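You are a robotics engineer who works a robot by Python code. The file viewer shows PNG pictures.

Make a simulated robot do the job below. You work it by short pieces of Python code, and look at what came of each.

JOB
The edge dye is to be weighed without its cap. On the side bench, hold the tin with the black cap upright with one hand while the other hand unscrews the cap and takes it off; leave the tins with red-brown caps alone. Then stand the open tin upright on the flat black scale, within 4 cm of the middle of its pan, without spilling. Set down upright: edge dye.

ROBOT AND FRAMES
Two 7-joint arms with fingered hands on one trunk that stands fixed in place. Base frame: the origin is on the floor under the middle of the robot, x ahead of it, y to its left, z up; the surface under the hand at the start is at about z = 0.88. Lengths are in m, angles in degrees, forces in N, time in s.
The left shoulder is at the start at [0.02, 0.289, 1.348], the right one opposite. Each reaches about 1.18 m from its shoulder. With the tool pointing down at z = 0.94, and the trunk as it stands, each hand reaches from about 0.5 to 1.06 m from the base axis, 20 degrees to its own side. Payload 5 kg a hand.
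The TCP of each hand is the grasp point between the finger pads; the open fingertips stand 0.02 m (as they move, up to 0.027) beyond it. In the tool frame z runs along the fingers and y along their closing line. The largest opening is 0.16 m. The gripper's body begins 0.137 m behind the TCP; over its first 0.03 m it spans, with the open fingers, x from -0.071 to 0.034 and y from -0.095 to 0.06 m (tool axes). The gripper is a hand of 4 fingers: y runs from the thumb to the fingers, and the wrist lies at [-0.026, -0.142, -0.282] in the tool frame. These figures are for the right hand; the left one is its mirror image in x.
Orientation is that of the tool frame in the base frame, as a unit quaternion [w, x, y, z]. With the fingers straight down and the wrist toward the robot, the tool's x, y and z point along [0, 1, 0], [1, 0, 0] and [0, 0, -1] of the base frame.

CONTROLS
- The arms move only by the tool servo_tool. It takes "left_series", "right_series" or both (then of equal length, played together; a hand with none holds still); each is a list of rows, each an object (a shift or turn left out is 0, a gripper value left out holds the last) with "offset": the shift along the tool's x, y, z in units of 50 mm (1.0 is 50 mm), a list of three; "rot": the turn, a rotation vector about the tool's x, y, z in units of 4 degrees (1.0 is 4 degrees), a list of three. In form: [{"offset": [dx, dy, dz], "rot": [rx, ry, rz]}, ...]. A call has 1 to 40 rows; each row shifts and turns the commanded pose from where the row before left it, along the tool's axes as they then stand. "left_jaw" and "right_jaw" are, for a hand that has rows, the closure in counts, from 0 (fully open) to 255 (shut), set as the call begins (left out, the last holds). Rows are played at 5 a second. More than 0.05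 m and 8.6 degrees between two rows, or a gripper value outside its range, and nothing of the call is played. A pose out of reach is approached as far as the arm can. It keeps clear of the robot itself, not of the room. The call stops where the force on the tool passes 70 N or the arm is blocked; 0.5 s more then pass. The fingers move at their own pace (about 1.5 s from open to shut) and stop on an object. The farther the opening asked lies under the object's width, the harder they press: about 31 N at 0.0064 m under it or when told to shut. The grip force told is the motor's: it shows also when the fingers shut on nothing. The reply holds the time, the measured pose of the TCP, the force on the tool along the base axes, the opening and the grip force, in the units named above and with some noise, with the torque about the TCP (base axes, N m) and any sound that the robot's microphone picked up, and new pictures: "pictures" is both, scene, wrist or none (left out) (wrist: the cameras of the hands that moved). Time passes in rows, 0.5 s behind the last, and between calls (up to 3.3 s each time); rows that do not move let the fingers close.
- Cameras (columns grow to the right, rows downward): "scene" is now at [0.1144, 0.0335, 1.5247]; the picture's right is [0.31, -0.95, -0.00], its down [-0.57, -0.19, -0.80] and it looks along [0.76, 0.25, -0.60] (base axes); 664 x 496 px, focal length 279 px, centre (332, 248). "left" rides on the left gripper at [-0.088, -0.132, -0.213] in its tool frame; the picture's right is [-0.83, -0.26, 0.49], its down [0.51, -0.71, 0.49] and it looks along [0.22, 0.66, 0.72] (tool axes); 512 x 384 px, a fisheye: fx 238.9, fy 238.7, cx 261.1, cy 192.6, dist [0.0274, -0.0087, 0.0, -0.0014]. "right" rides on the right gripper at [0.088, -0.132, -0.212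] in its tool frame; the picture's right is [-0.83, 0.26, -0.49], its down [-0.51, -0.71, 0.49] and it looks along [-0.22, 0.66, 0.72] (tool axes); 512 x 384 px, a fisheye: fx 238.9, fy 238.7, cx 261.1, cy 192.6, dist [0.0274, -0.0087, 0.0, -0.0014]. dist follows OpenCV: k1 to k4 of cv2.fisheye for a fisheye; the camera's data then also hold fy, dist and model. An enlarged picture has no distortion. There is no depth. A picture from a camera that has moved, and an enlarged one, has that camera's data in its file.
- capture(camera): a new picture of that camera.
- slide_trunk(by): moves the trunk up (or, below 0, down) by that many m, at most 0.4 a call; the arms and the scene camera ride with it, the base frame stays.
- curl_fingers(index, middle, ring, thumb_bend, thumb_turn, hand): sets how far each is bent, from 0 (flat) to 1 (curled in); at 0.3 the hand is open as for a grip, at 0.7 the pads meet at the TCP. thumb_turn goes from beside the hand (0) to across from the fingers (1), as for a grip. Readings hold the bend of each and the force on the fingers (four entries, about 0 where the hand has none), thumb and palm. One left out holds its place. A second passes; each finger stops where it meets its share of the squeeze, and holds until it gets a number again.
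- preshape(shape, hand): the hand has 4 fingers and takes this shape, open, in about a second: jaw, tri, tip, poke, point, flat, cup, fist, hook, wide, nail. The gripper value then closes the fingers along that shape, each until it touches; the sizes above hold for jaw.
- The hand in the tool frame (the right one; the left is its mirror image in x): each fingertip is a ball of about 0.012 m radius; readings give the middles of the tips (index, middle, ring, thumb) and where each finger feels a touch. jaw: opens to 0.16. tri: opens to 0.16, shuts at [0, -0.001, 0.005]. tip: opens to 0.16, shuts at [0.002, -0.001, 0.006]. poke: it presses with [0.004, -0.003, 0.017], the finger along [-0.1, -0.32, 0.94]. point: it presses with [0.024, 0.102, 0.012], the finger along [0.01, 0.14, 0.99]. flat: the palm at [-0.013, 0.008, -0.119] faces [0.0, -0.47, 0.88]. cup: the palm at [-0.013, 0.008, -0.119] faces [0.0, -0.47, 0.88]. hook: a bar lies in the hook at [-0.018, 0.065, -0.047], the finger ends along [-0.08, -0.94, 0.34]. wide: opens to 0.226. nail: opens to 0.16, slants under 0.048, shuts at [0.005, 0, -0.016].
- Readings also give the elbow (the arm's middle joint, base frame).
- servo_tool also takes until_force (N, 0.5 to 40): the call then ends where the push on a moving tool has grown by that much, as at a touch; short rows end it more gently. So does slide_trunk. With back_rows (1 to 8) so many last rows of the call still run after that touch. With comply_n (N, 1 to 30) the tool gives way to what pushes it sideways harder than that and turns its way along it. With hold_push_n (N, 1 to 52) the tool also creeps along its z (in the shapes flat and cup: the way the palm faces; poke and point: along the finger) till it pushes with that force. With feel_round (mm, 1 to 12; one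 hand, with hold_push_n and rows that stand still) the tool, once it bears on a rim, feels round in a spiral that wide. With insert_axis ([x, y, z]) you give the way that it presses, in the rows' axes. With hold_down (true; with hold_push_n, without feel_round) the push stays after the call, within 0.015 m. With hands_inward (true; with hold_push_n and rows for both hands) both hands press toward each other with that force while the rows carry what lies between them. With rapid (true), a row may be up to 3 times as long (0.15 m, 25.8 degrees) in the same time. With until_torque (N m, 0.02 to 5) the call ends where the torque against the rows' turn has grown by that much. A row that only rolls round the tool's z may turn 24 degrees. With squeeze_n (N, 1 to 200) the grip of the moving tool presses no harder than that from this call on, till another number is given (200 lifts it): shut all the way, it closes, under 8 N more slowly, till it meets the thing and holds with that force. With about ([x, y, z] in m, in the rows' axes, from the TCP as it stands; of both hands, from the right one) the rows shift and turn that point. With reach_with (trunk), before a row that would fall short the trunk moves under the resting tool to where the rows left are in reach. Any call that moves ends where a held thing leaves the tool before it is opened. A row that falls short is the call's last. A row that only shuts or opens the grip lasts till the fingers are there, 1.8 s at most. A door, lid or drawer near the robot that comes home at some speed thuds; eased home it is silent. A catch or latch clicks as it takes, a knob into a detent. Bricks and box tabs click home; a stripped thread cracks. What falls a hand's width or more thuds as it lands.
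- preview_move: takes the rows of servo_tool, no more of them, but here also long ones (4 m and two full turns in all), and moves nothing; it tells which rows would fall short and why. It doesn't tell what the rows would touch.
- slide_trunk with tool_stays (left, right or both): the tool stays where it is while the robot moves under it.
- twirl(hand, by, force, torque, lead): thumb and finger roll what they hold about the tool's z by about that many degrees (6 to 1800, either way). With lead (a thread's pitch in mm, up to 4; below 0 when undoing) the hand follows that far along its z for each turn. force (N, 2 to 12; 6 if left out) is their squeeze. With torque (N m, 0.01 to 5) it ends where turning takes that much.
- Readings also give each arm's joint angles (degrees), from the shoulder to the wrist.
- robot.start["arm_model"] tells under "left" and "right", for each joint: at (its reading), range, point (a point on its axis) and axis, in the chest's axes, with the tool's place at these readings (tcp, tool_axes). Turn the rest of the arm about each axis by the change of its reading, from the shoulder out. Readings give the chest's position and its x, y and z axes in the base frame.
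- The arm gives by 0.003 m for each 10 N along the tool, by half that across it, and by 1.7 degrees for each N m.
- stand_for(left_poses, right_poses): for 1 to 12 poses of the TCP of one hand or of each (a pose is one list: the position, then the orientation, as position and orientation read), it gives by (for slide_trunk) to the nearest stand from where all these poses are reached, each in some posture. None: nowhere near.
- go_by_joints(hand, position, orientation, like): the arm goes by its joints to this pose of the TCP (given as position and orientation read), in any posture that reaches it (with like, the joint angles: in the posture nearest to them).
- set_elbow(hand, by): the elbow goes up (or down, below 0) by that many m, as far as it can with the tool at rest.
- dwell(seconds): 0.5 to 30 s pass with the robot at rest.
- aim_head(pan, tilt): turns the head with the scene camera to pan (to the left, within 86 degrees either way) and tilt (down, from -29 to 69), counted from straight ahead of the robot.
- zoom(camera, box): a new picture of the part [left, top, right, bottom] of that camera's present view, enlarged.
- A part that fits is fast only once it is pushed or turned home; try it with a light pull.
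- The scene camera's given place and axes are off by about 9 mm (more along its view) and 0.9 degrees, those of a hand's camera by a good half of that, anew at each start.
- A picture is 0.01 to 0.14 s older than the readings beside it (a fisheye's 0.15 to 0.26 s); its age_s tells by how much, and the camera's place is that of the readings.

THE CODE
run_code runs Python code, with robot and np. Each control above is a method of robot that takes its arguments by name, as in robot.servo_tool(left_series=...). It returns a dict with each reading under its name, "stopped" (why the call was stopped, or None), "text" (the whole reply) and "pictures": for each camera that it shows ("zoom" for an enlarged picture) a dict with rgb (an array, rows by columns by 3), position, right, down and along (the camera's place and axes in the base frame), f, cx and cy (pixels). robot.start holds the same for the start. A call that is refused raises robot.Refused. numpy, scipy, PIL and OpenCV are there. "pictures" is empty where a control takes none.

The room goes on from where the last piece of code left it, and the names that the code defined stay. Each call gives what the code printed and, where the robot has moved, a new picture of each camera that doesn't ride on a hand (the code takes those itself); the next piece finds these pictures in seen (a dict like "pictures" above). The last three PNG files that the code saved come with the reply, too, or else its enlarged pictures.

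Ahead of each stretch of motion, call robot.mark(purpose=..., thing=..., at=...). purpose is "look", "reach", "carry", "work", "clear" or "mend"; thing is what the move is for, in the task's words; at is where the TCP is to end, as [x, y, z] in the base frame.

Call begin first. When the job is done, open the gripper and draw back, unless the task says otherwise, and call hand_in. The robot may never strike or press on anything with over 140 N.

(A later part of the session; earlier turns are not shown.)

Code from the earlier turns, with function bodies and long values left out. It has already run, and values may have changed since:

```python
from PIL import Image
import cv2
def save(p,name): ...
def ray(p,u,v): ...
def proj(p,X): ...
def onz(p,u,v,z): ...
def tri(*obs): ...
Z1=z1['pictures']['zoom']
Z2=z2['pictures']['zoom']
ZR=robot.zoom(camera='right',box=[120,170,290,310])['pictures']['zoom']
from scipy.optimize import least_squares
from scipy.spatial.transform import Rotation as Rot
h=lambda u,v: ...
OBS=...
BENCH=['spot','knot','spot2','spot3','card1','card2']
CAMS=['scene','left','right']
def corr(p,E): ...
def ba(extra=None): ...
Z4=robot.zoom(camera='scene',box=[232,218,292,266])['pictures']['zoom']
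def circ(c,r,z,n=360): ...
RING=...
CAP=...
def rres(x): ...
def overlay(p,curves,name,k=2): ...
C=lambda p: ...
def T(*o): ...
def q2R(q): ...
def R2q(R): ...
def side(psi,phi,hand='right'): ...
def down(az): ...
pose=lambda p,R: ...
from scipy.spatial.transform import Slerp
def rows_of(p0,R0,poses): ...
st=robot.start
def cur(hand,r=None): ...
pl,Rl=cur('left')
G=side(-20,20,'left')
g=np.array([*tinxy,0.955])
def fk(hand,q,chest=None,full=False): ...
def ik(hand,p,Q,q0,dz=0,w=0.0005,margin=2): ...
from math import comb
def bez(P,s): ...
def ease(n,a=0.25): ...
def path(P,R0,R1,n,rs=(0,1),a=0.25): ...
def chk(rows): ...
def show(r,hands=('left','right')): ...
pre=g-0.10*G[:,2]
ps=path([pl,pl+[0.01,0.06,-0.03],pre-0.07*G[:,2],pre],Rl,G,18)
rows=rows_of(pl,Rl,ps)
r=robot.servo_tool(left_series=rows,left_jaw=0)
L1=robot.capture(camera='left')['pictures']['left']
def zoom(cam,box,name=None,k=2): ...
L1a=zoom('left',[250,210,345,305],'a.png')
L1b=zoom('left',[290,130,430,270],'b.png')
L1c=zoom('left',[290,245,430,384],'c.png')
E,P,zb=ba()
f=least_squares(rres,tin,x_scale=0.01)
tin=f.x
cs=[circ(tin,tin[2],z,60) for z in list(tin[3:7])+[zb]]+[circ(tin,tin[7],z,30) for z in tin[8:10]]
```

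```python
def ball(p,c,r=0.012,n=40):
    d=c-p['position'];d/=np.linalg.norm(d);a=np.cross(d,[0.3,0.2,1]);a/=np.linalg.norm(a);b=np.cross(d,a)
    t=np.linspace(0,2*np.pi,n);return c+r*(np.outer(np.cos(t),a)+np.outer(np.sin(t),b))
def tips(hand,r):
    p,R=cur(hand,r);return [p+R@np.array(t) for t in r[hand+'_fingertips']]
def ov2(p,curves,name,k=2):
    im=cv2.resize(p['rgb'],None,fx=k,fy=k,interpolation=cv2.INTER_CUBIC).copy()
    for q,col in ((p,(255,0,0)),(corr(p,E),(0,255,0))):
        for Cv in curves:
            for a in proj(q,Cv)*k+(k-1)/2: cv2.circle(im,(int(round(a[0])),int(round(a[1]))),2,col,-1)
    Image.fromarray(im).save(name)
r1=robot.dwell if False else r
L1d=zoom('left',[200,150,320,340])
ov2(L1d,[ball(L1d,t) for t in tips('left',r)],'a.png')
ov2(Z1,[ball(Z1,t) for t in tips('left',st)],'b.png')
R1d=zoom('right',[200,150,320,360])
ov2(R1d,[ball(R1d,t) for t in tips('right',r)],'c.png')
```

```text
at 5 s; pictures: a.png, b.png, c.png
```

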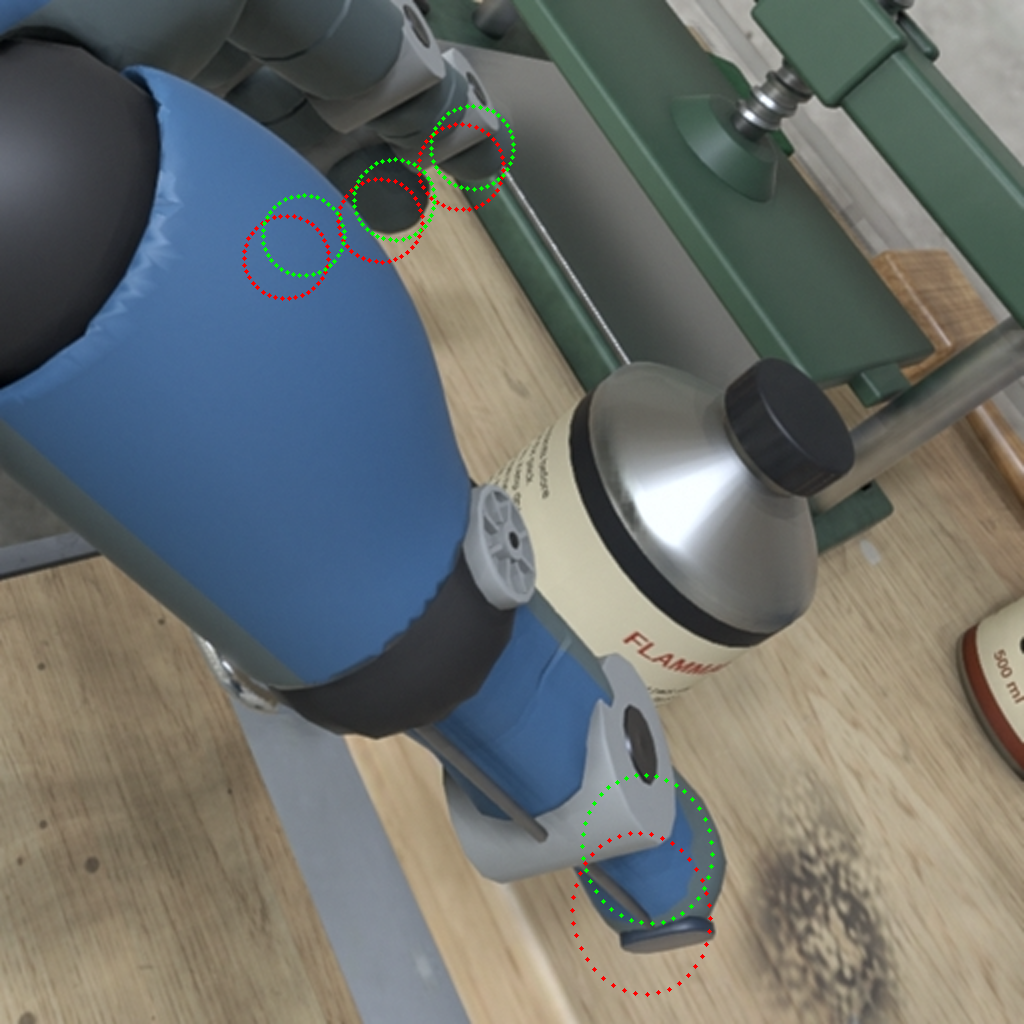

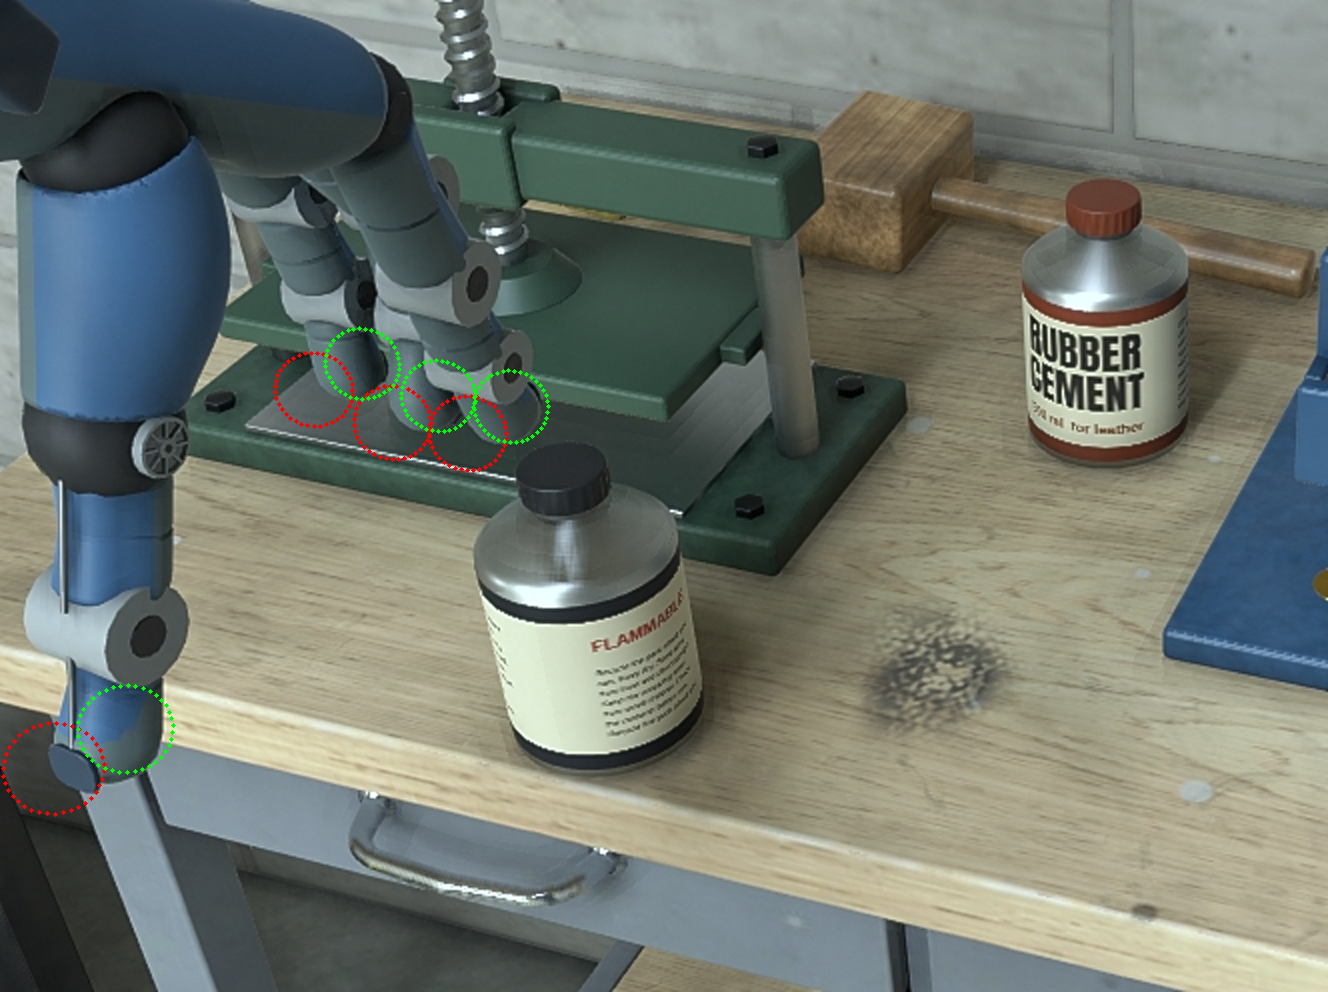

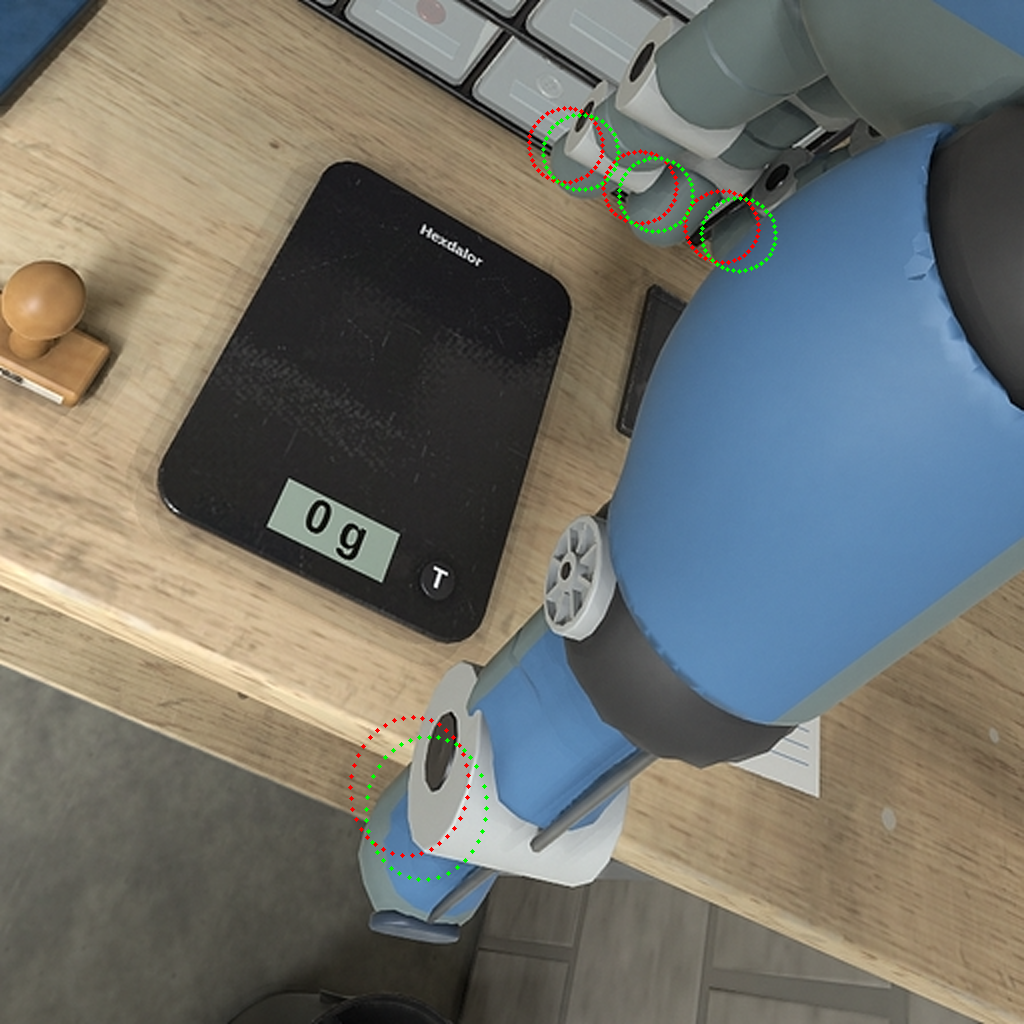

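```python
tl=tips('left',r);tl0=tips('left',st);tr=tips('right',r);tr0=tips('right',st)
KN=[(L1d,*h(470,143),tl[0]),(L1d,*h(392,196),tl[1]),(L1d,*h(652,862),tl[3]),
(Z1,*h(507,408),tl0[0]),(Z1,*h(425,400),tl0[1]),(Z1,*h(352,363),tl0[2]),(Z1,*h(118,738),tl0[3]),
(R1d,*h(583,162),tr[0]),(R1d,*h(657,210),tr[1]),(R1d,*h(426,855),tr[3]),(Z2,322,168,tr0[3])]
def ba(pri=2.0):
    names=list(OBS)
    X0=np.concatenate([np.zeros(18),[0.88]]+[tri(*OBS[n])[0] for n in names])
    def res(x):
        E={c:x[6*i:6*i+6] for i,c in enumerate(CAMS)}; r=[]; cache={}
        def cc(p):
            if id(p) not in cache: cache[id(p)]=corr(p,E)
            return cache[id(p)]
        for c,k in zip(CAMS,(1,.55,.55)):
            r+=list(E[c][:3]/(np.array([.004,.004,.008])*k*pri))+list(E[c][3:]/(np.radians(.55)*k*pri))
        r.append((x[18]-0.88)/0.006)
        for i,n in enumerate(names):
            X=x[19+3*i:22+3*i]
            for p,u,v in OBS[n]:
                o,d=ray(cc(p),u,v); w=(X-o)/np.linalg.norm(X-o)
                r+=list(np.cross(w,d)/0.0015)
            if n in BENCH: r.append((X[2]-x[18])/0.0005)
        for p,u,v,X in KN:
            o,d=ray(cc(p),u,v); r+=list(np.cross(X-o,d)/0.0015)
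        return np.array(r)
    f=least_squares(res,X0,loss='soft_l1',x_scale=0.01); x=f.x
    E={c:x[6*i:6*i+6] for i,c in enumerate(CAMS)}
    P={n:x[19+3*i:22+3*i] for i,n in enumerate(names)}
    print('cost',f.cost,'bench',x[18].round(4))
    for c in CAMS: print(c,(E[c][:3]*1000).round(1),np.degrees(E[c][3:]).round(2))
    return E,P,x[18]
E,P,zb=ba()
for n in P: print(n,P[n].round(4),[np.round(proj(corr(p,E),P[n])[0]-[u,v],1).tolist() for p,u,v in OBS[n]])
print([np.round(proj(corr(p,E),X)[0]-[u,v],1).tolist() for p,u,v,X in KN])
f=least_squares(rres,tin,x_scale=0.01); tin=f.x
print(tin.round(4),np.abs(f.fun).max(),f.fun.std())
```

```text
cost 17.815839771847564 bench 0.8775
scene [ -0.1  -6.  -23.3] [-1.15 -0.38 -0.17]
left [-0.3  2.7 -4.7] [-0.64 -0.61 -0.01]
right [-2.  -4.3 10.8] [ 0.4  -0.65 -0.05]
spot [0.8107 0.2571 0.8775] [[-0.3, -0.7], [0.3, -1.0], [-0.1, 0.2], [-0.6, -0.4]]
knot [0.7341 0.2554 0.8776] [[-0.3, -0.7], [-0.5, 0.0], [0.1, 0.3]]
spot2 [1.0434 0.4884 0.8775] [[-0.4, -1.5], [0.3, 0.5], [0.8, -0.2]]
spot3 [0.9527 0.3324 0.8775] [[-0.1, 0.4], [0.2, -0.1], [0.0, -0.2]]
card1 [ 0.855  -0.2558  0.8776] [[0.4, 0.1], [-0.2, 0.2]]
card2 [ 0.7796 -0.2609  0.8776] [[-0.2, 0.6], [-0.1, -0.2]]
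red [1.0697 0.3919 1.0137] [[-0.6, -0.2], [-2.6, 0.2], [0.1, 0.3], [0.9, 1.8]]
stamp [0.8118 0.0807 0.9389] [[0.5, 0.8], [-0.2, -0.1], [-0.0, -0.1]]
T [ 0.7973 -0.1358  0.8968] [[0.4, 0.1], [-0.1, 0.3], [-0.5, -0.1]]
d1 [ 0.8079 -0.0499  0.8957] [[-0.3, -0.5], [0.1, 0.1], [-0.0, 0.1]]
d2 [ 0.8093 -0.1109  0.8944] [[0.6, 0.0], [-0.1, 0.0], [-0.1, -0.0]]
d3 [ 0.7848 -0.1112  0.8939] [[0.3, -0.2], [-0.0, 0.2], [-0.3, 0.1]]
d4 [ 0.7858 -0.0504  0.8918] [[0.4, 0.5], [-0.1, -0.8], [0.9, -0.0]]
die [0.9506 0.2313 0.8963] [[0.7, -0.1], [0.1, -0.3], [-0.3, 0.2], [0.0, 0.7]]
b1 [0.9107 0.5183 0.9059] [[0.6, 1.2], [-0.1, -0.2]]
b2 [1.0243 0.5166 0.9064] [[1.2, 3.4], [-0.2, -0.4]]
b3 [0.9707 0.5225 1.0679] [[-1.1, -0.3], [-0.2, 0.1], [-0.8, -1.2], [-0.5, 0.7]]
F [0.7386 0.498  0.9486] [[-0.7, -1.0], [2.3, -0.3], [-0.1, -0.9]]
ball [0.9708 0.5776 1.1563] [[-1.4, -0.6], [0.5, 0.6], [0.2, 0.1]]
blk [0.7743 0.5217 1.0136] [[0.0, 0.0], [0.0, -0.0]]
[[2.4, 1.1], [1.7, 1.0], [-0.6, 0.4], [-0.7, 0.5], [3.8, -0.9], [2.2, 1.4], [-1.4, -1.3], [0.8, 1.1], [2.0, -1.3], [-1.0, -3.0], [-1.0, -0.3]]
[0.7738 0.5223 0.0425 0.9727 0.9646 0.8932 0.8857 0.0186 1.014  1.0015] 1.9748179110998034 0.6138873203684473
at 5 s; pictures: none, as the robot has not moved
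```

```python
g=np.array([0.774,0.522,0.953])
ps=path([pre,pre+0.03*G[:,2]+[0,0.005,0],g-0.03*G[:,2],g],G,G,7,a=0.35)
r=robot.servo_tool(left_series=rows_of(pre,G,ps),left_jaw=45);show(r,('left',))
if r['stopped'] is None:
    r=robot.servo_tool(left_series=[{}],left_jaw=255);show(r,('left',))
rg=r
L2=zoom('left',[190,160,340,340],'a.png')
S2=zoom('scene',[205,205,305,280],'b.png')
```

```text
t 6.7 stopped None
   left_position [0.7724, 0.5207, 0.9538]
   left_orientation [0.565, 0.141, 0.806, -0.102]
   left_ft_force [-0.2, -0.5, -0.2]
   left_torque [0.0, 0.0, 0.03]
   left_opening 0.1318
   left_grip_force 0.1
   left_shape jaw
   left_bend [0.37, 0.37, 0.37, 0.37, 0.98]
   left_finger forces [0.0, 0.1, 0.1, 0.0, 0.0, 0.0]
   left_fingertips [[-0.0107, 0.0785, 0.0051], [0.0196, 0.0781, 0.0057], [0.0481, 0.0789, -0.0002], [0.0003, -0.0803, 0.0049]]
   left_joint angles [102.0, 54.8, 25.1, 106.4, -17.0, 67.0, 41.1]
   left_elbow [0.2895, 0.6495, 1.3731]
   left joints allow a turn about the tool's z of [320.0, -80.0]
   chest position [0.01, 0.0031, 1.3456]
t 9.4 stopped None
   left_position [0.7725, 0.5209, 0.9535]
   left_orientation [0.565, 0.142, 0.806, -0.101]
   left_ft_force [-0.1, 0.9, -0.1]
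   left_mean force [0.1, -0.09, -0.06]
   left_torque [0.04, 0.03, -0.01]
   left_opening 0.0746
   left_grip_force 31.2
   left_shape jaw
   left_bend [0.53, 0.52, 0.54, 0.52, 1.0]
   left_finger forces [17.1, 9.5, 3.0, 0.0, 28.9, 0.0]
   left_fingertips [[-0.0107, 0.0466, 0.0062], [0.0189, 0.0495, 0.0061], [0.0476, 0.047, 0.0002], [-0.0002, -0.0539, 0.0048]]
   left_touch [[-0.0103, 0.0374, 0.0051], [0.0187, 0.0401, 0.0071], [0.0461, 0.0361, 0.0021], [0.0001, -0.0442, 0.0023]]
   left_joint angles [102.0, 54.7, 25.1, 106.4, -16.9, 67.0, 40.9]
   left_elbow [0.288, 0.647, 1.3734]
   left joints allow a turn about the tool's z of [320.0, -80.0]
   chest position [0.01, 0.0033, 1.3456]
at 9 s; pictures: scene, a.png, b.png
```

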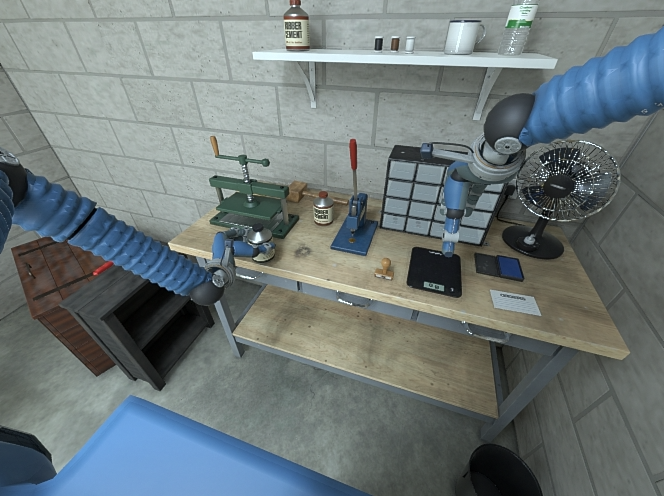

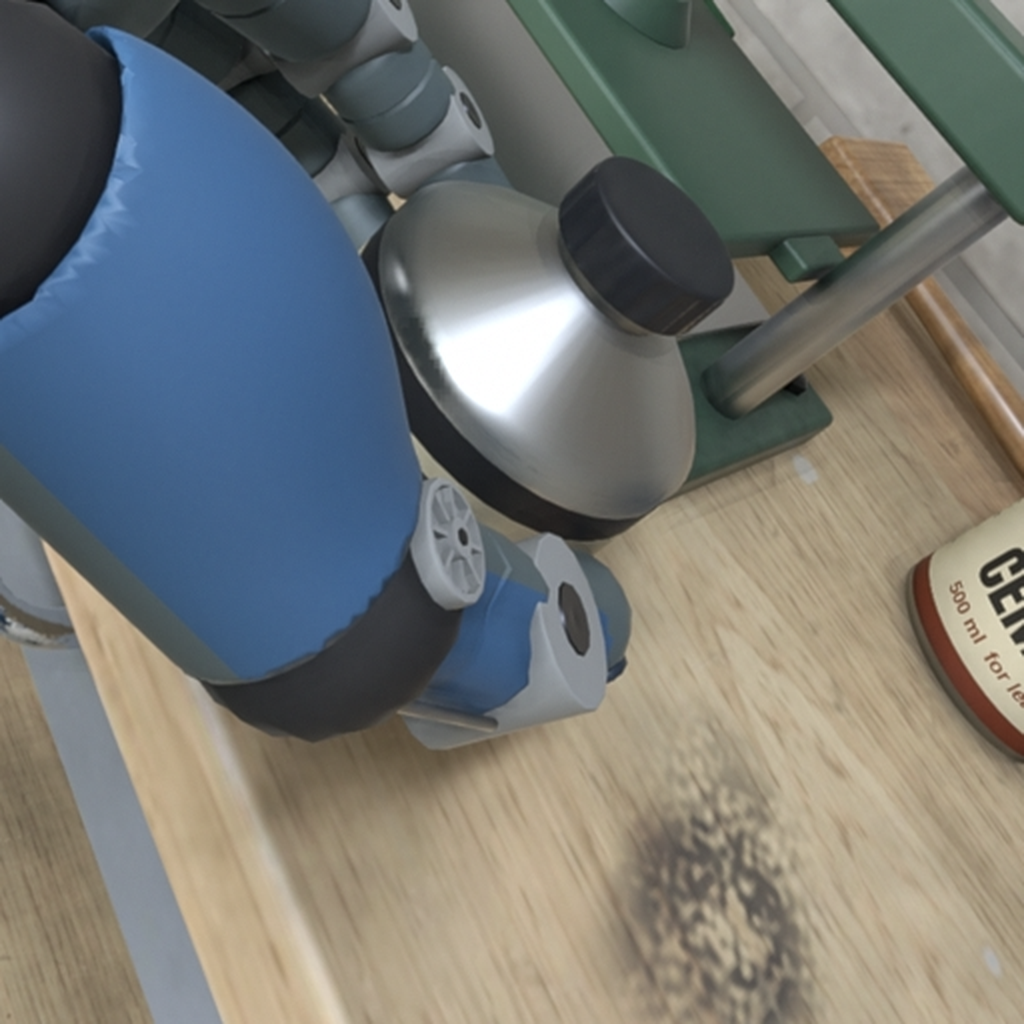

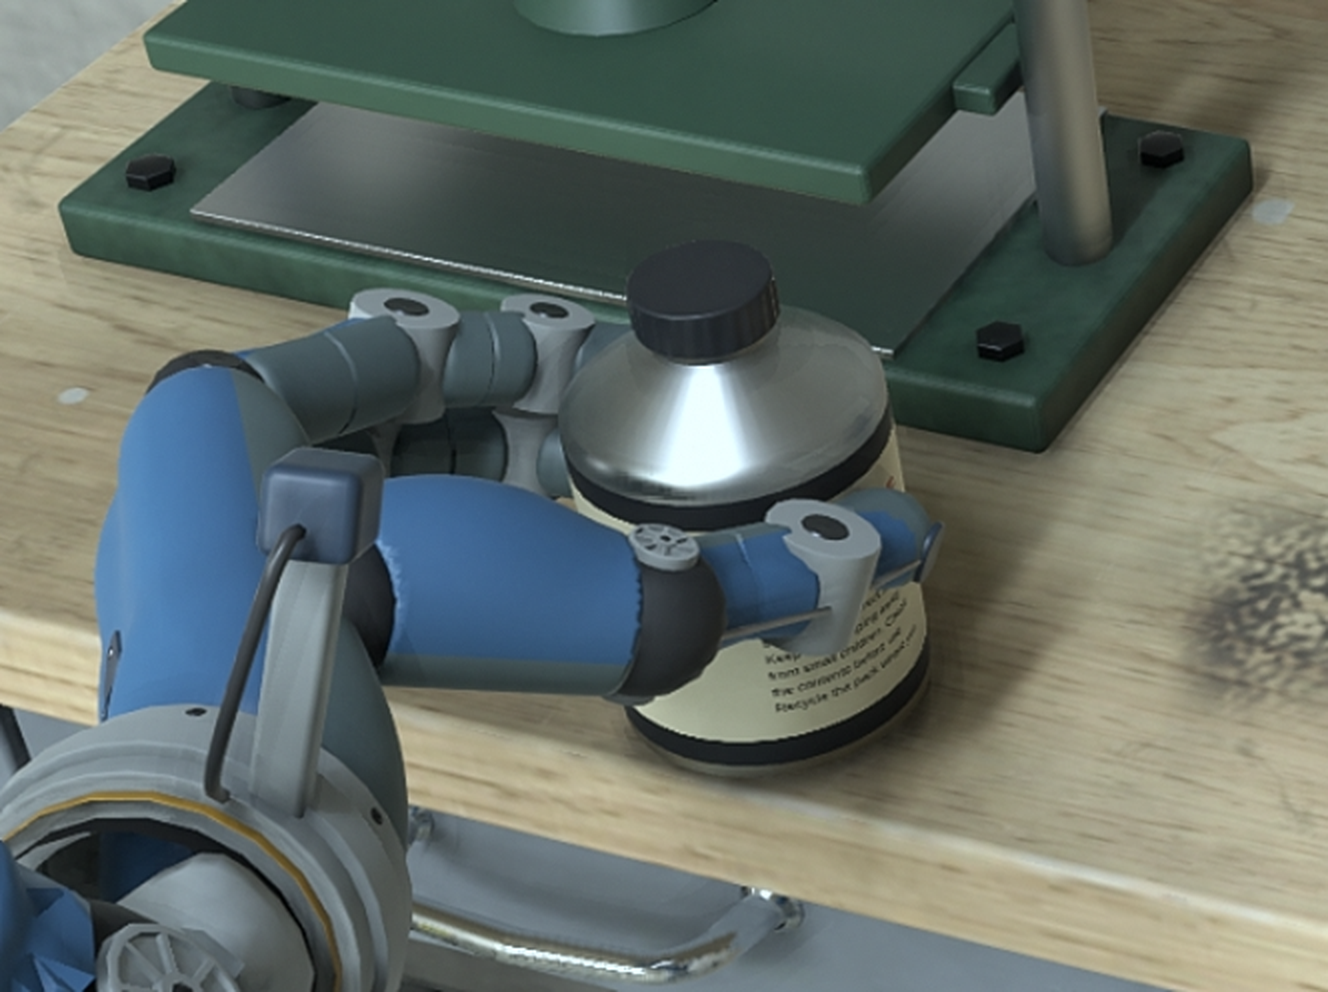

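```python
robot.mark(purpose='reach',thing='black cap',at=[0.79,0.178,1.10])
r=robot.preshape(shape='tip',hand='right');show(r,('right',))
W=np.array([0.79,0.178,0.953])
lp=path([g,g+[0,0,0.06],g+[0.005,-0.1,0.04],W+[0,0.1,0.04],W+[0,0,0.06],W],G,G,18,a=0.35)
pr,Rr=cur('right',r);Rr=down(0)
A0=-35
rpre=np.array([0.789,0.176,1.085])
rp=[(pr,Rr)]*4+path([pr,pr+[0.01,0.1,0.01],rpre+[0,0,0.06],rpre],Rr,down(A0),14,a=0.35)
lr,rr=rows_of(g,G,lp),rows_of(pr,Rr,rp)
print(chk(lr),chk(rr));print(np.round([p for p,_ in lp],3))
print(robot.preview_move(left_series=lr,right_series=rr)['text'])
R2=robot.capture(camera='right')['pictures']['right'];Image.fromarray(R2['rgb']).resize((1024,768)).save('a.png')
```

```text
t 10.3 stopped None
   right_position [0.7536, -0.0632, 1.1446]
   right_orientation [0.0, 0.708, 0.706, -0.001]
   right_ft_force [-0.2, 0.0, -1.0]
   right_torque [-0.02, -0.01, 0.0]
   right_opening 0.1602
   right_grip_force 0.1
   right_shape tip
   right_bend [0.3, 0.92, 0.92, 0.3, 0.97]
   right_finger forces [0.1, 0.0, 0.1, 0.1, 0.1, 0.0]
   right_fingertips [[0.0001, 0.0918, 0.0042], [-0.0164, -0.0051, -0.0718], [-0.0455, -0.0116, -0.0801], [0.0, -0.0929, 0.0039]]
   right_joint angles [133.5, 12.6, 41.2, 97.7, 90.5, 42.3, -97.7]
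   right_elbow [0.3577, -0.3614, 1.6328]
   chest position [0.0099, 0.0034, 1.3456]
(np.float64(32.8), np.float64(0.0)) (np.float64(29.4), np.float64(3.8))
[[0.774 0.522 0.956]
 [0.774 0.521 0.963]
 [0.774 0.514 0.974]
 [0.775 0.499 0.984]
 [0.777 0.476 0.99 ]
 [0.778 0.448 0.994]
 [0.78  0.415 0.996]
 [0.782 0.383 0.997]
 [0.784 0.35  0.997]
 [0.785 0.317 0.997]
 [0.787 0.285 0.996]
 [0.788 0.252 0.994]
 [0.789 0.224 0.99 ]
 [0.79  0.201 0.984]
 [0.79  0.186 0.974]
 [0.79  0.179 0.963]
 [0.79  0.178 0.956]
 [0.79  0.178 0.953]]
every row is in reach
left fingertips at the last pose, as now bent (base frame): [[0.813, 0.218, 0.964], [0.804, 0.223, 0.936], [0.789, 0.226, 0.91], [0.774, 0.124, 0.954]]
right fingertips at the last pose, as now bent (base frame): [[0.863, 0.121, 1.083], [0.774, 0.164, 1.159], [0.752, 0.144, 1.167], [0.712, 0.227, 1.084]]
at 10 s; pictures: scene, a.png
```

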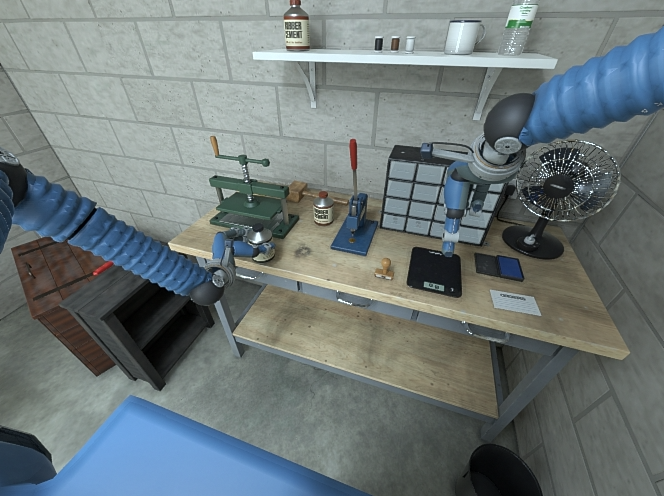

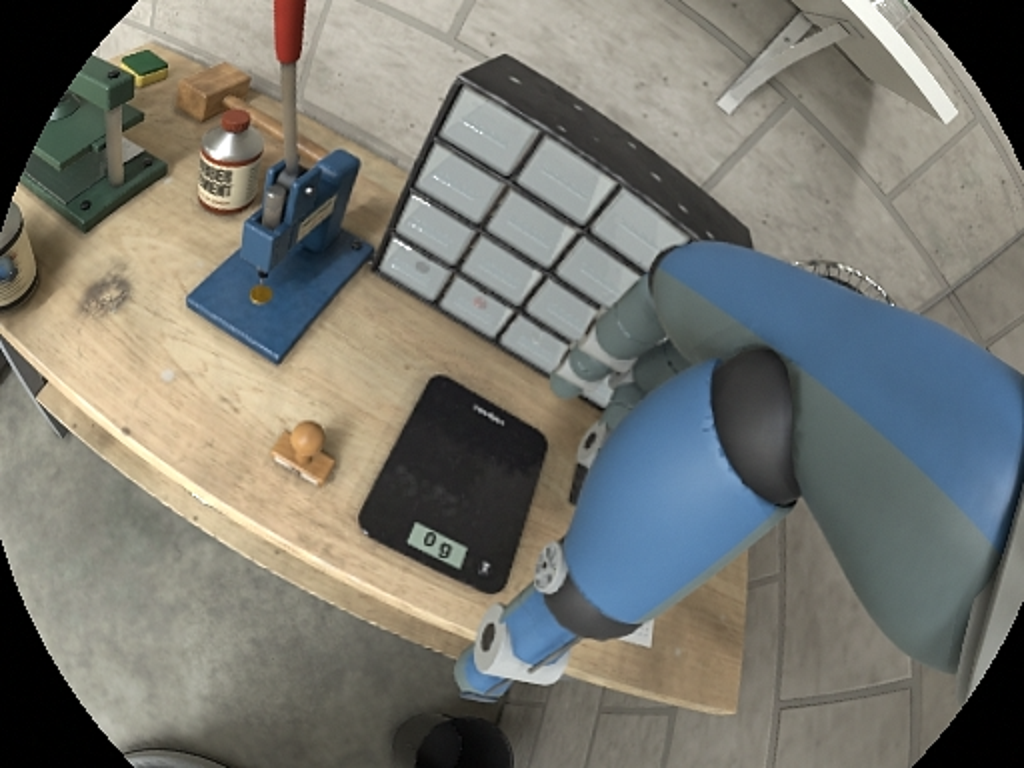

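```python
robot.mark(purpose='carry',thing='tin with the black cap',at=[float(v) for v in W])
r=robot.servo_tool(left_series=lr,right_series=rr,right_jaw=135);show(r)
rw=r
```

```text
t 15.5 stopped None
   left_position [0.7882, 0.1778, 0.9564]
   left_orientation [0.566, 0.143, 0.806, -0.099]
   left_ft_force [1.1, 0.0, 1.3]
   left_torque [0.06, 0.01, -0.01]
   left_opening 0.0729
   left_grip_force 30.5
   left_shape jaw
   left_bend [0.53, 0.52, 0.54, 0.53, 1.0]
   left_finger forces [16.9, 9.8, 3.8, 0.1, 29.9, 0.1]
   left_fingertips [[-0.0111, 0.0456, 0.0067], [0.0189, 0.0495, 0.0061], [0.0476, 0.047, 0.0002], [-0.0006, -0.0543, 0.0047]]
   left_touch [[-0.0109, 0.037, 0.0045], [0.0195, 0.0391, 0.0063], [0.0467, 0.0365, 0.0008], [0.0005, -0.044, 0.0023]]
   left_joint angles [90.2, 21.3, 44.4, 106.3, 8.9, 93.3, 34.3]
   left_elbow [0.4449, 0.4303, 1.3215]
   right_position [0.7886, 0.1735, 1.0868]
   right_orientation [0.001, 0.888, 0.46, 0.0]
   right_ft_force [0.5, 0.7, -0.1]
   right_torque [0.03, -0.05, -0.01]
   right_opening 0.0752
   right_grip_force 0.1
   right_shape tip
   right_bend [0.5, 0.93, 0.95, 0.51, 1.0]
   right_finger forces [0.0, 0.1, 0.0, 0.0, 0.0, 0.0]
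   right_fingertips [[0.0003, 0.0493, 0.0065], [-0.0154, -0.0054, -0.0739], [-0.0449, -0.0105, -0.0867], [-0.0002, -0.0523, 0.0052]]
   right_joint angles [109.2, -21.4, 56.3, 48.2, 93.9, 79.8, -77.9]
   right_elbow [0.41, -0.0973, 1.4609]
   left joints allow a turn about the tool's z of [270.0, -230.0]
   right joints allow a turn about the tool's z of [0.0, -80.0]
   chest position [0.0112, 0.0033, 1.3453]
at 16 s; pictures: scene
```

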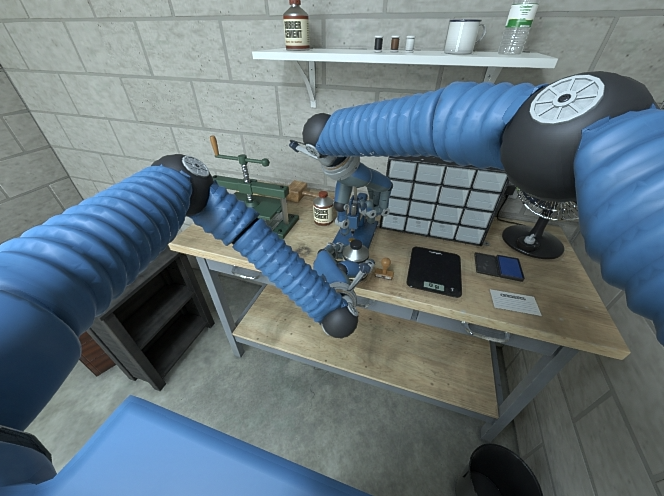

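```python
def box_of(cam,X,half):
    p=robot.capture(camera=cam)['pictures'][cam];p['cam']=cam
    u,v=proj(corr(p,E),np.array(X))[0]
    return [int(u-half),int(v-half),int(u+half),int(v+half)]
X=[0.79,0.176,0.99]
L3=zoom('left',[190,160,340,340],'a.png')
R3=zoom('right',box_of('right',X,65),'b.png')
S3=zoom('scene',box_of('scene',[0.79,0.176,1.02],55),'c.png')
```

```text
at 16 s; pictures: a.png, b.png, c.png
```

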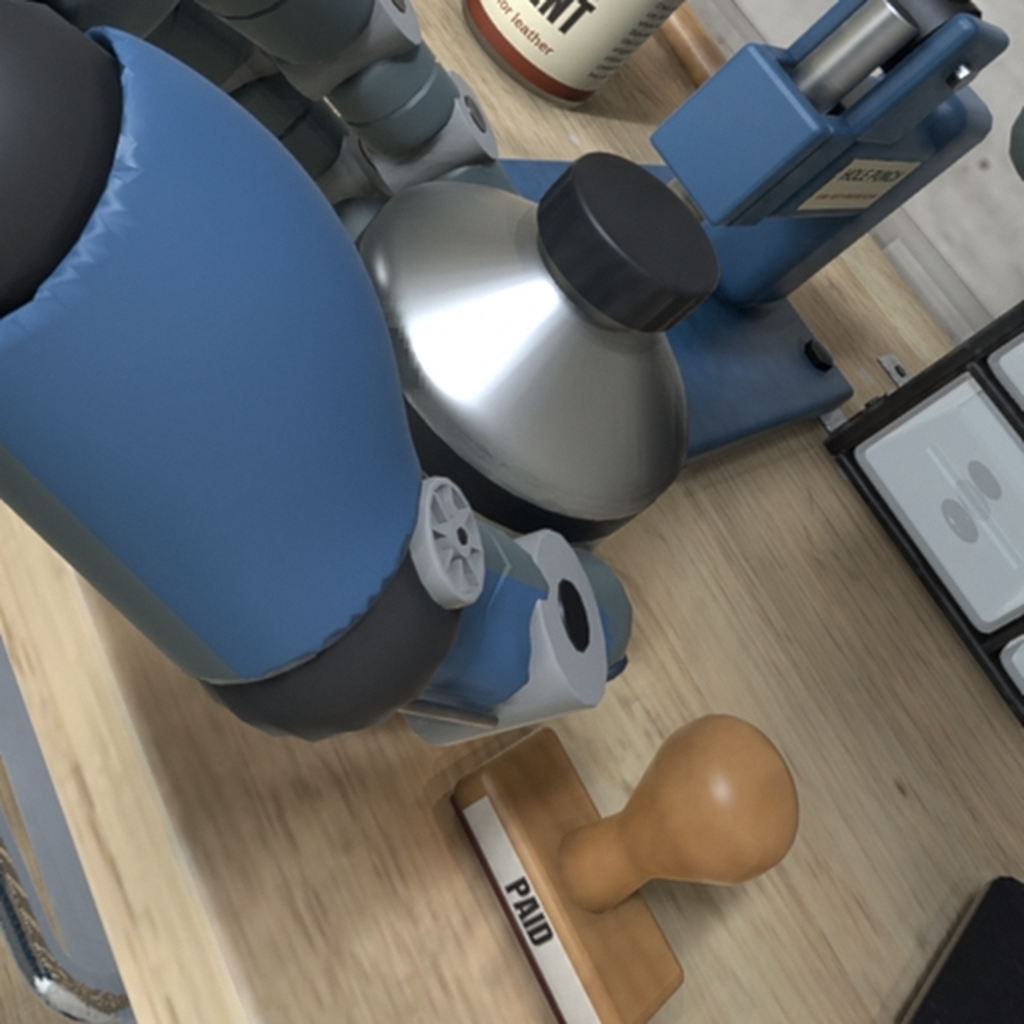

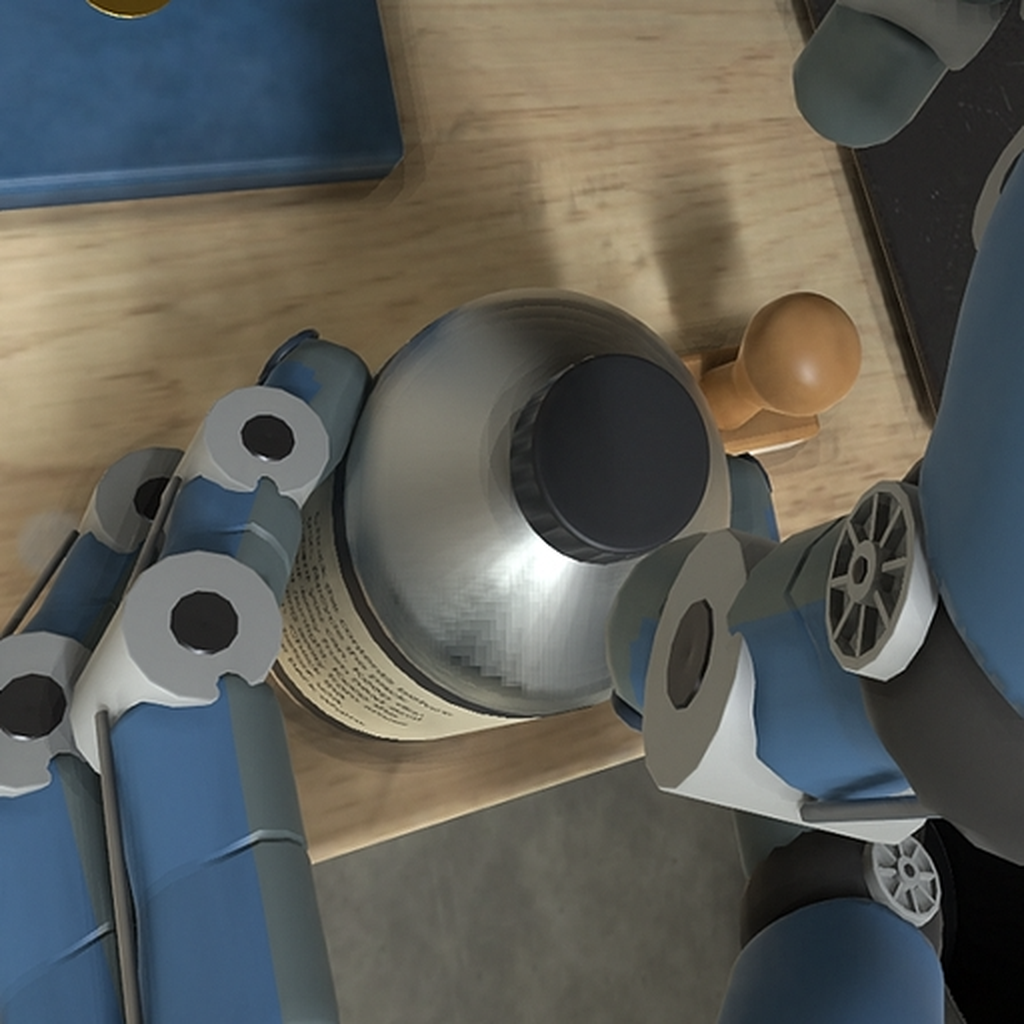

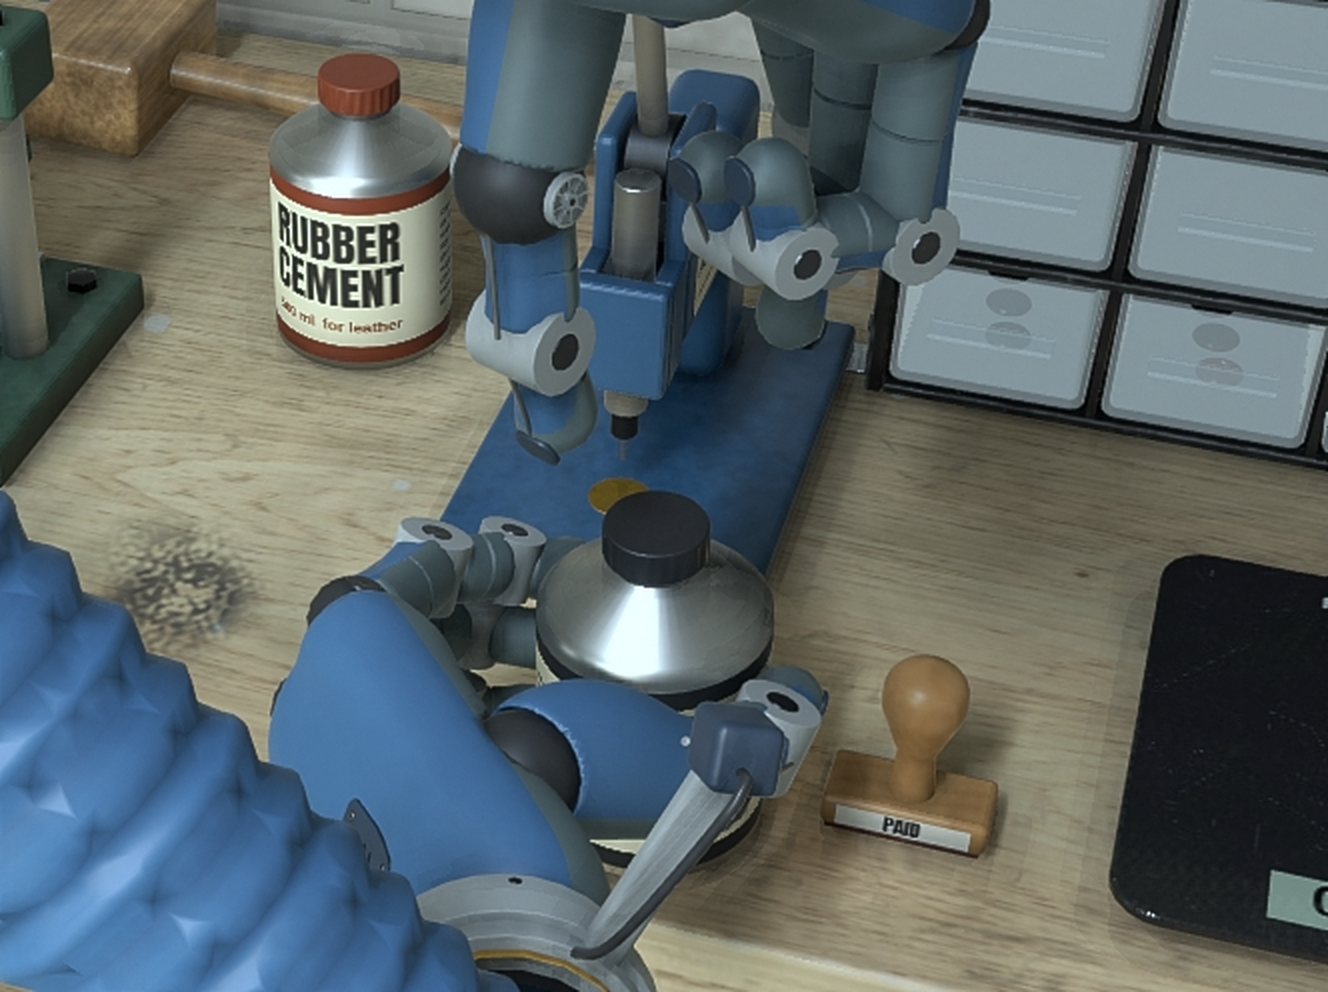

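```python
OBS['stamp']+=[(L3,*h(720,798)),(R3,*h(801,353)),(S3,*h(926,697))]
OBS['spot2']+=[(S3,*h(157,323)),(L2,*h(805,470)),(S2,*h(1272,212))]
OBS['spot3']+=[(S3,*h(400,486)),(L2,*h(991,960))]
OBS['red']+=[(S3,*h(359,71))]
OBS['cap3']=[(L3,*h(647,228)),(R3,*h(620,455)),(S3,*h(656,524))]
OBS['fleck']=[(L3,*h(901,790)),(S3,*h(1082,575)),(ZR,287,86)];BENCH.append('fleck')
tr=tips('right',rw);tl=tips('left',rw)
KN+=[(R3,*h(847,93),tr[0]),(R3,*h(678,610),tr[3]),(S3,*h(790,313),tr[0]),(S3,*h(556,412),tr[3]),(R3,*h(322,388),tl[0])]
E,P,zb=ba()
for n in ('stamp','spot2','spot3','cap3','fleck','blk','T'): print(n,P[n].round(4),[np.round(proj(corr(p,E),P[n])[0]-[u,v],1).tolist() for p,u,v in OBS[n]])
print([np.round(proj(corr(p,E),X)[0]-[u,v],1).tolist() for p,u,v,X in KN])
f=least_squares(rres,tin,x_scale=0.01); tin=f.x;print(tin.round(4),f.fun.std())
RD={'ct':(tin[7],0),'cb':(tin[7],tin[9]-tin[8]),'tt':(tin[2],tin[3]-tin[8]),'tb':(tin[2],tin[4]-tin[8]),'bt':(tin[2],tin[5]-tin[8]),'bb':(tin[2],tin[6]-tin[8])}
def ring3(x,k,n=720):
    r_,dz=RD[k]; R=Rot.from_rotvec([-x[4],x[3],0]).as_matrix()
    return x[:3]+circ([0,0],r_,dz,n)@R.T
def fit_tin(obs,x0):
    def res(x):
        out=[]
        for p,k,pts in obs:
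            q=corr(p,E);uv=proj(q,ring3(x,k,200));a,b=uv[:-1],uv[1:];ab=b-a
            for pt in pts:
                w=np.array(h(*pt));t=np.clip(((w-a)*ab).sum(1)/(ab*ab).sum(1),0,1);d=w-(a+t[:,None]*ab);i=np.argmin((d*d).sum(1))
                out.append((ab[i,0]*d[i,1]-ab[i,1]*d[i,0])/np.linalg.norm(ab[i]))
        return np.array(out)
    f=least_squares(res,x0,x_scale=[.001,.001,.001,.01,.01],diff_step=None);print('top',f.x[:3].round(4),'lean x,y deg',np.degrees(f.x[3:]).round(1),'rms',f.fun.std().round(2));return f.x
o3=[(L3,'ct',[(597,153),(572,175),(590,235),(640,283),(700,298),(719,270),(690,205),(645,167)]),(L3,'cb',[(538,215),(552,265),(595,312),(650,333)]),
(L3,'tt',[(420,420),(470,470),(530,505),(590,521),(625,518)]),
(R3,'ct',[(620,354),(709,455),(620,556),(533,455),(560,380),(685,383),(558,527)]),(R3,'cb',[(512,460),(525,515),(560,550),(600,563)]),
(R3,'tt',[(345,480),(352,570),(390,645),(450,695),(510,714)]),(R3,'bt',[(280,670),(320,712),(360,732),(400,738)]),
(S3,'ct',[(602,525),(710,522),(656,491),(656,556)]),(S3,'cb',[(610,568),(656,585),(700,570)]),(S3,'tt',[(545,650),(600,683),(680,693),(740,675),(768,645)]),(S3,'bt',[(610,847),(720,843),(750,818)]),(S3,'bb',[(610,863),(715,858),(752,832)])]
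x3=fit_tin(o3,np.r_[P['cap3'],0,0])
o2=[(L2,'ct',[(617,156),(594,180),(612,238),(660,286),(715,303),(734,275),(708,212),(662,172)]),(L2,'cb',[(559,215),(572,268),(615,315),(670,336)]),(L2,'tt',[(381,270),(400,350),(440,420),(500,477),(560,507),(620,519)]),
(S2,'ct',[(627,285),(776,270),(700,240),(700,320)]),(S2,'cb',[(640,342),(700,362),(760,343)]),(S2,'tt',[(575,462),(640,497),(710,504),(800,485),(870,440)]),(S2,'bt',[(660,728),(740,742),(830,730),(900,685)]),(S2,'bb',[(660,750),(750,765),(840,750),(905,705)])]
x2=fit_tin(o2,np.r_[tin[:2],tin[8],0,0])
for p,n in ((L3,'a.png'),(R3,'b.png'),(S3,'c.png')): overlay(p,[ring3(x3,k,50) for k in RD],n)
```

```text
cost 30.52406659334851 bench 0.879
scene [  2.3  -6.1 -24. ] [-1.17 -0.51 -0.08]
left [-0.4  1.2 -6.3] [-0.78 -0.54  0.1 ]
right [-0.6 -4.5 10.3] [ 0.16 -0.87  0.  ]
stamp [0.8086 0.0798 0.9408] [[0.8, 1.1], [0.0, 1.0], [0.7, -0.4], [0.5, -0.8], [-2.7, 0.4], [0.3, 0.0]]
spot2 [1.0403 0.4874 0.8789] [[-0.7, -0.6], [0.1, 0.8], [0.1, -0.3], [0.2, -0.3], [0.4, 0.3], [-0.3, -0.9]]
spot3 [0.9505 0.3317 0.879 ] [[-0.2, 0.4], [-0.2, -0.2], [0.1, -0.5], [-0.3, -0.3], [-0.0, 0.7]]
cap3 [0.7804 0.1758 1.0168] [[-0.1, -0.2], [-0.0, -0.1], [1.8, 0.4]]
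fleck [0.9807 0.0357 0.879 ] [[-0.6, -0.9], [0.8, -0.6], [0.6, 0.6]]
blk [0.7741 0.5215 1.0143] [[-0.3, -0.8], [-0.0, 0.1]]
T [ 0.7946 -0.1354  0.8982] [[0.0, 0.2], [-0.0, 0.3], [-0.4, -0.1]]
[[2.0, 2.5], [1.6, 2.3], [-0.8, 0.0], [-1.3, 0.8], [3.3, -0.4], [1.7, 1.9], [-2.0, -0.9], [0.4, -0.6], [1.7, -3.0], [-2.2, -6.2], [-2.8, -1.3], [1.6, -9.4], [7.3, 7.9], [1.0, -1.3], [1.4, -1.0], [-8.2, 1.8]]
[0.773  0.5217 0.0426 0.9736 0.9656 0.894  0.8865 0.0186 1.015  1.0025] 0.6468742338835212
top [0.7804 0.1758 1.0181] lean x,y deg [-2.9  1.1] rms 1.62
top [0.7737 0.5215 1.0136] lean x,y deg [-0.   0.1] rms 1.69
at 16 s; pictures: a.png, b.png, c.png
```

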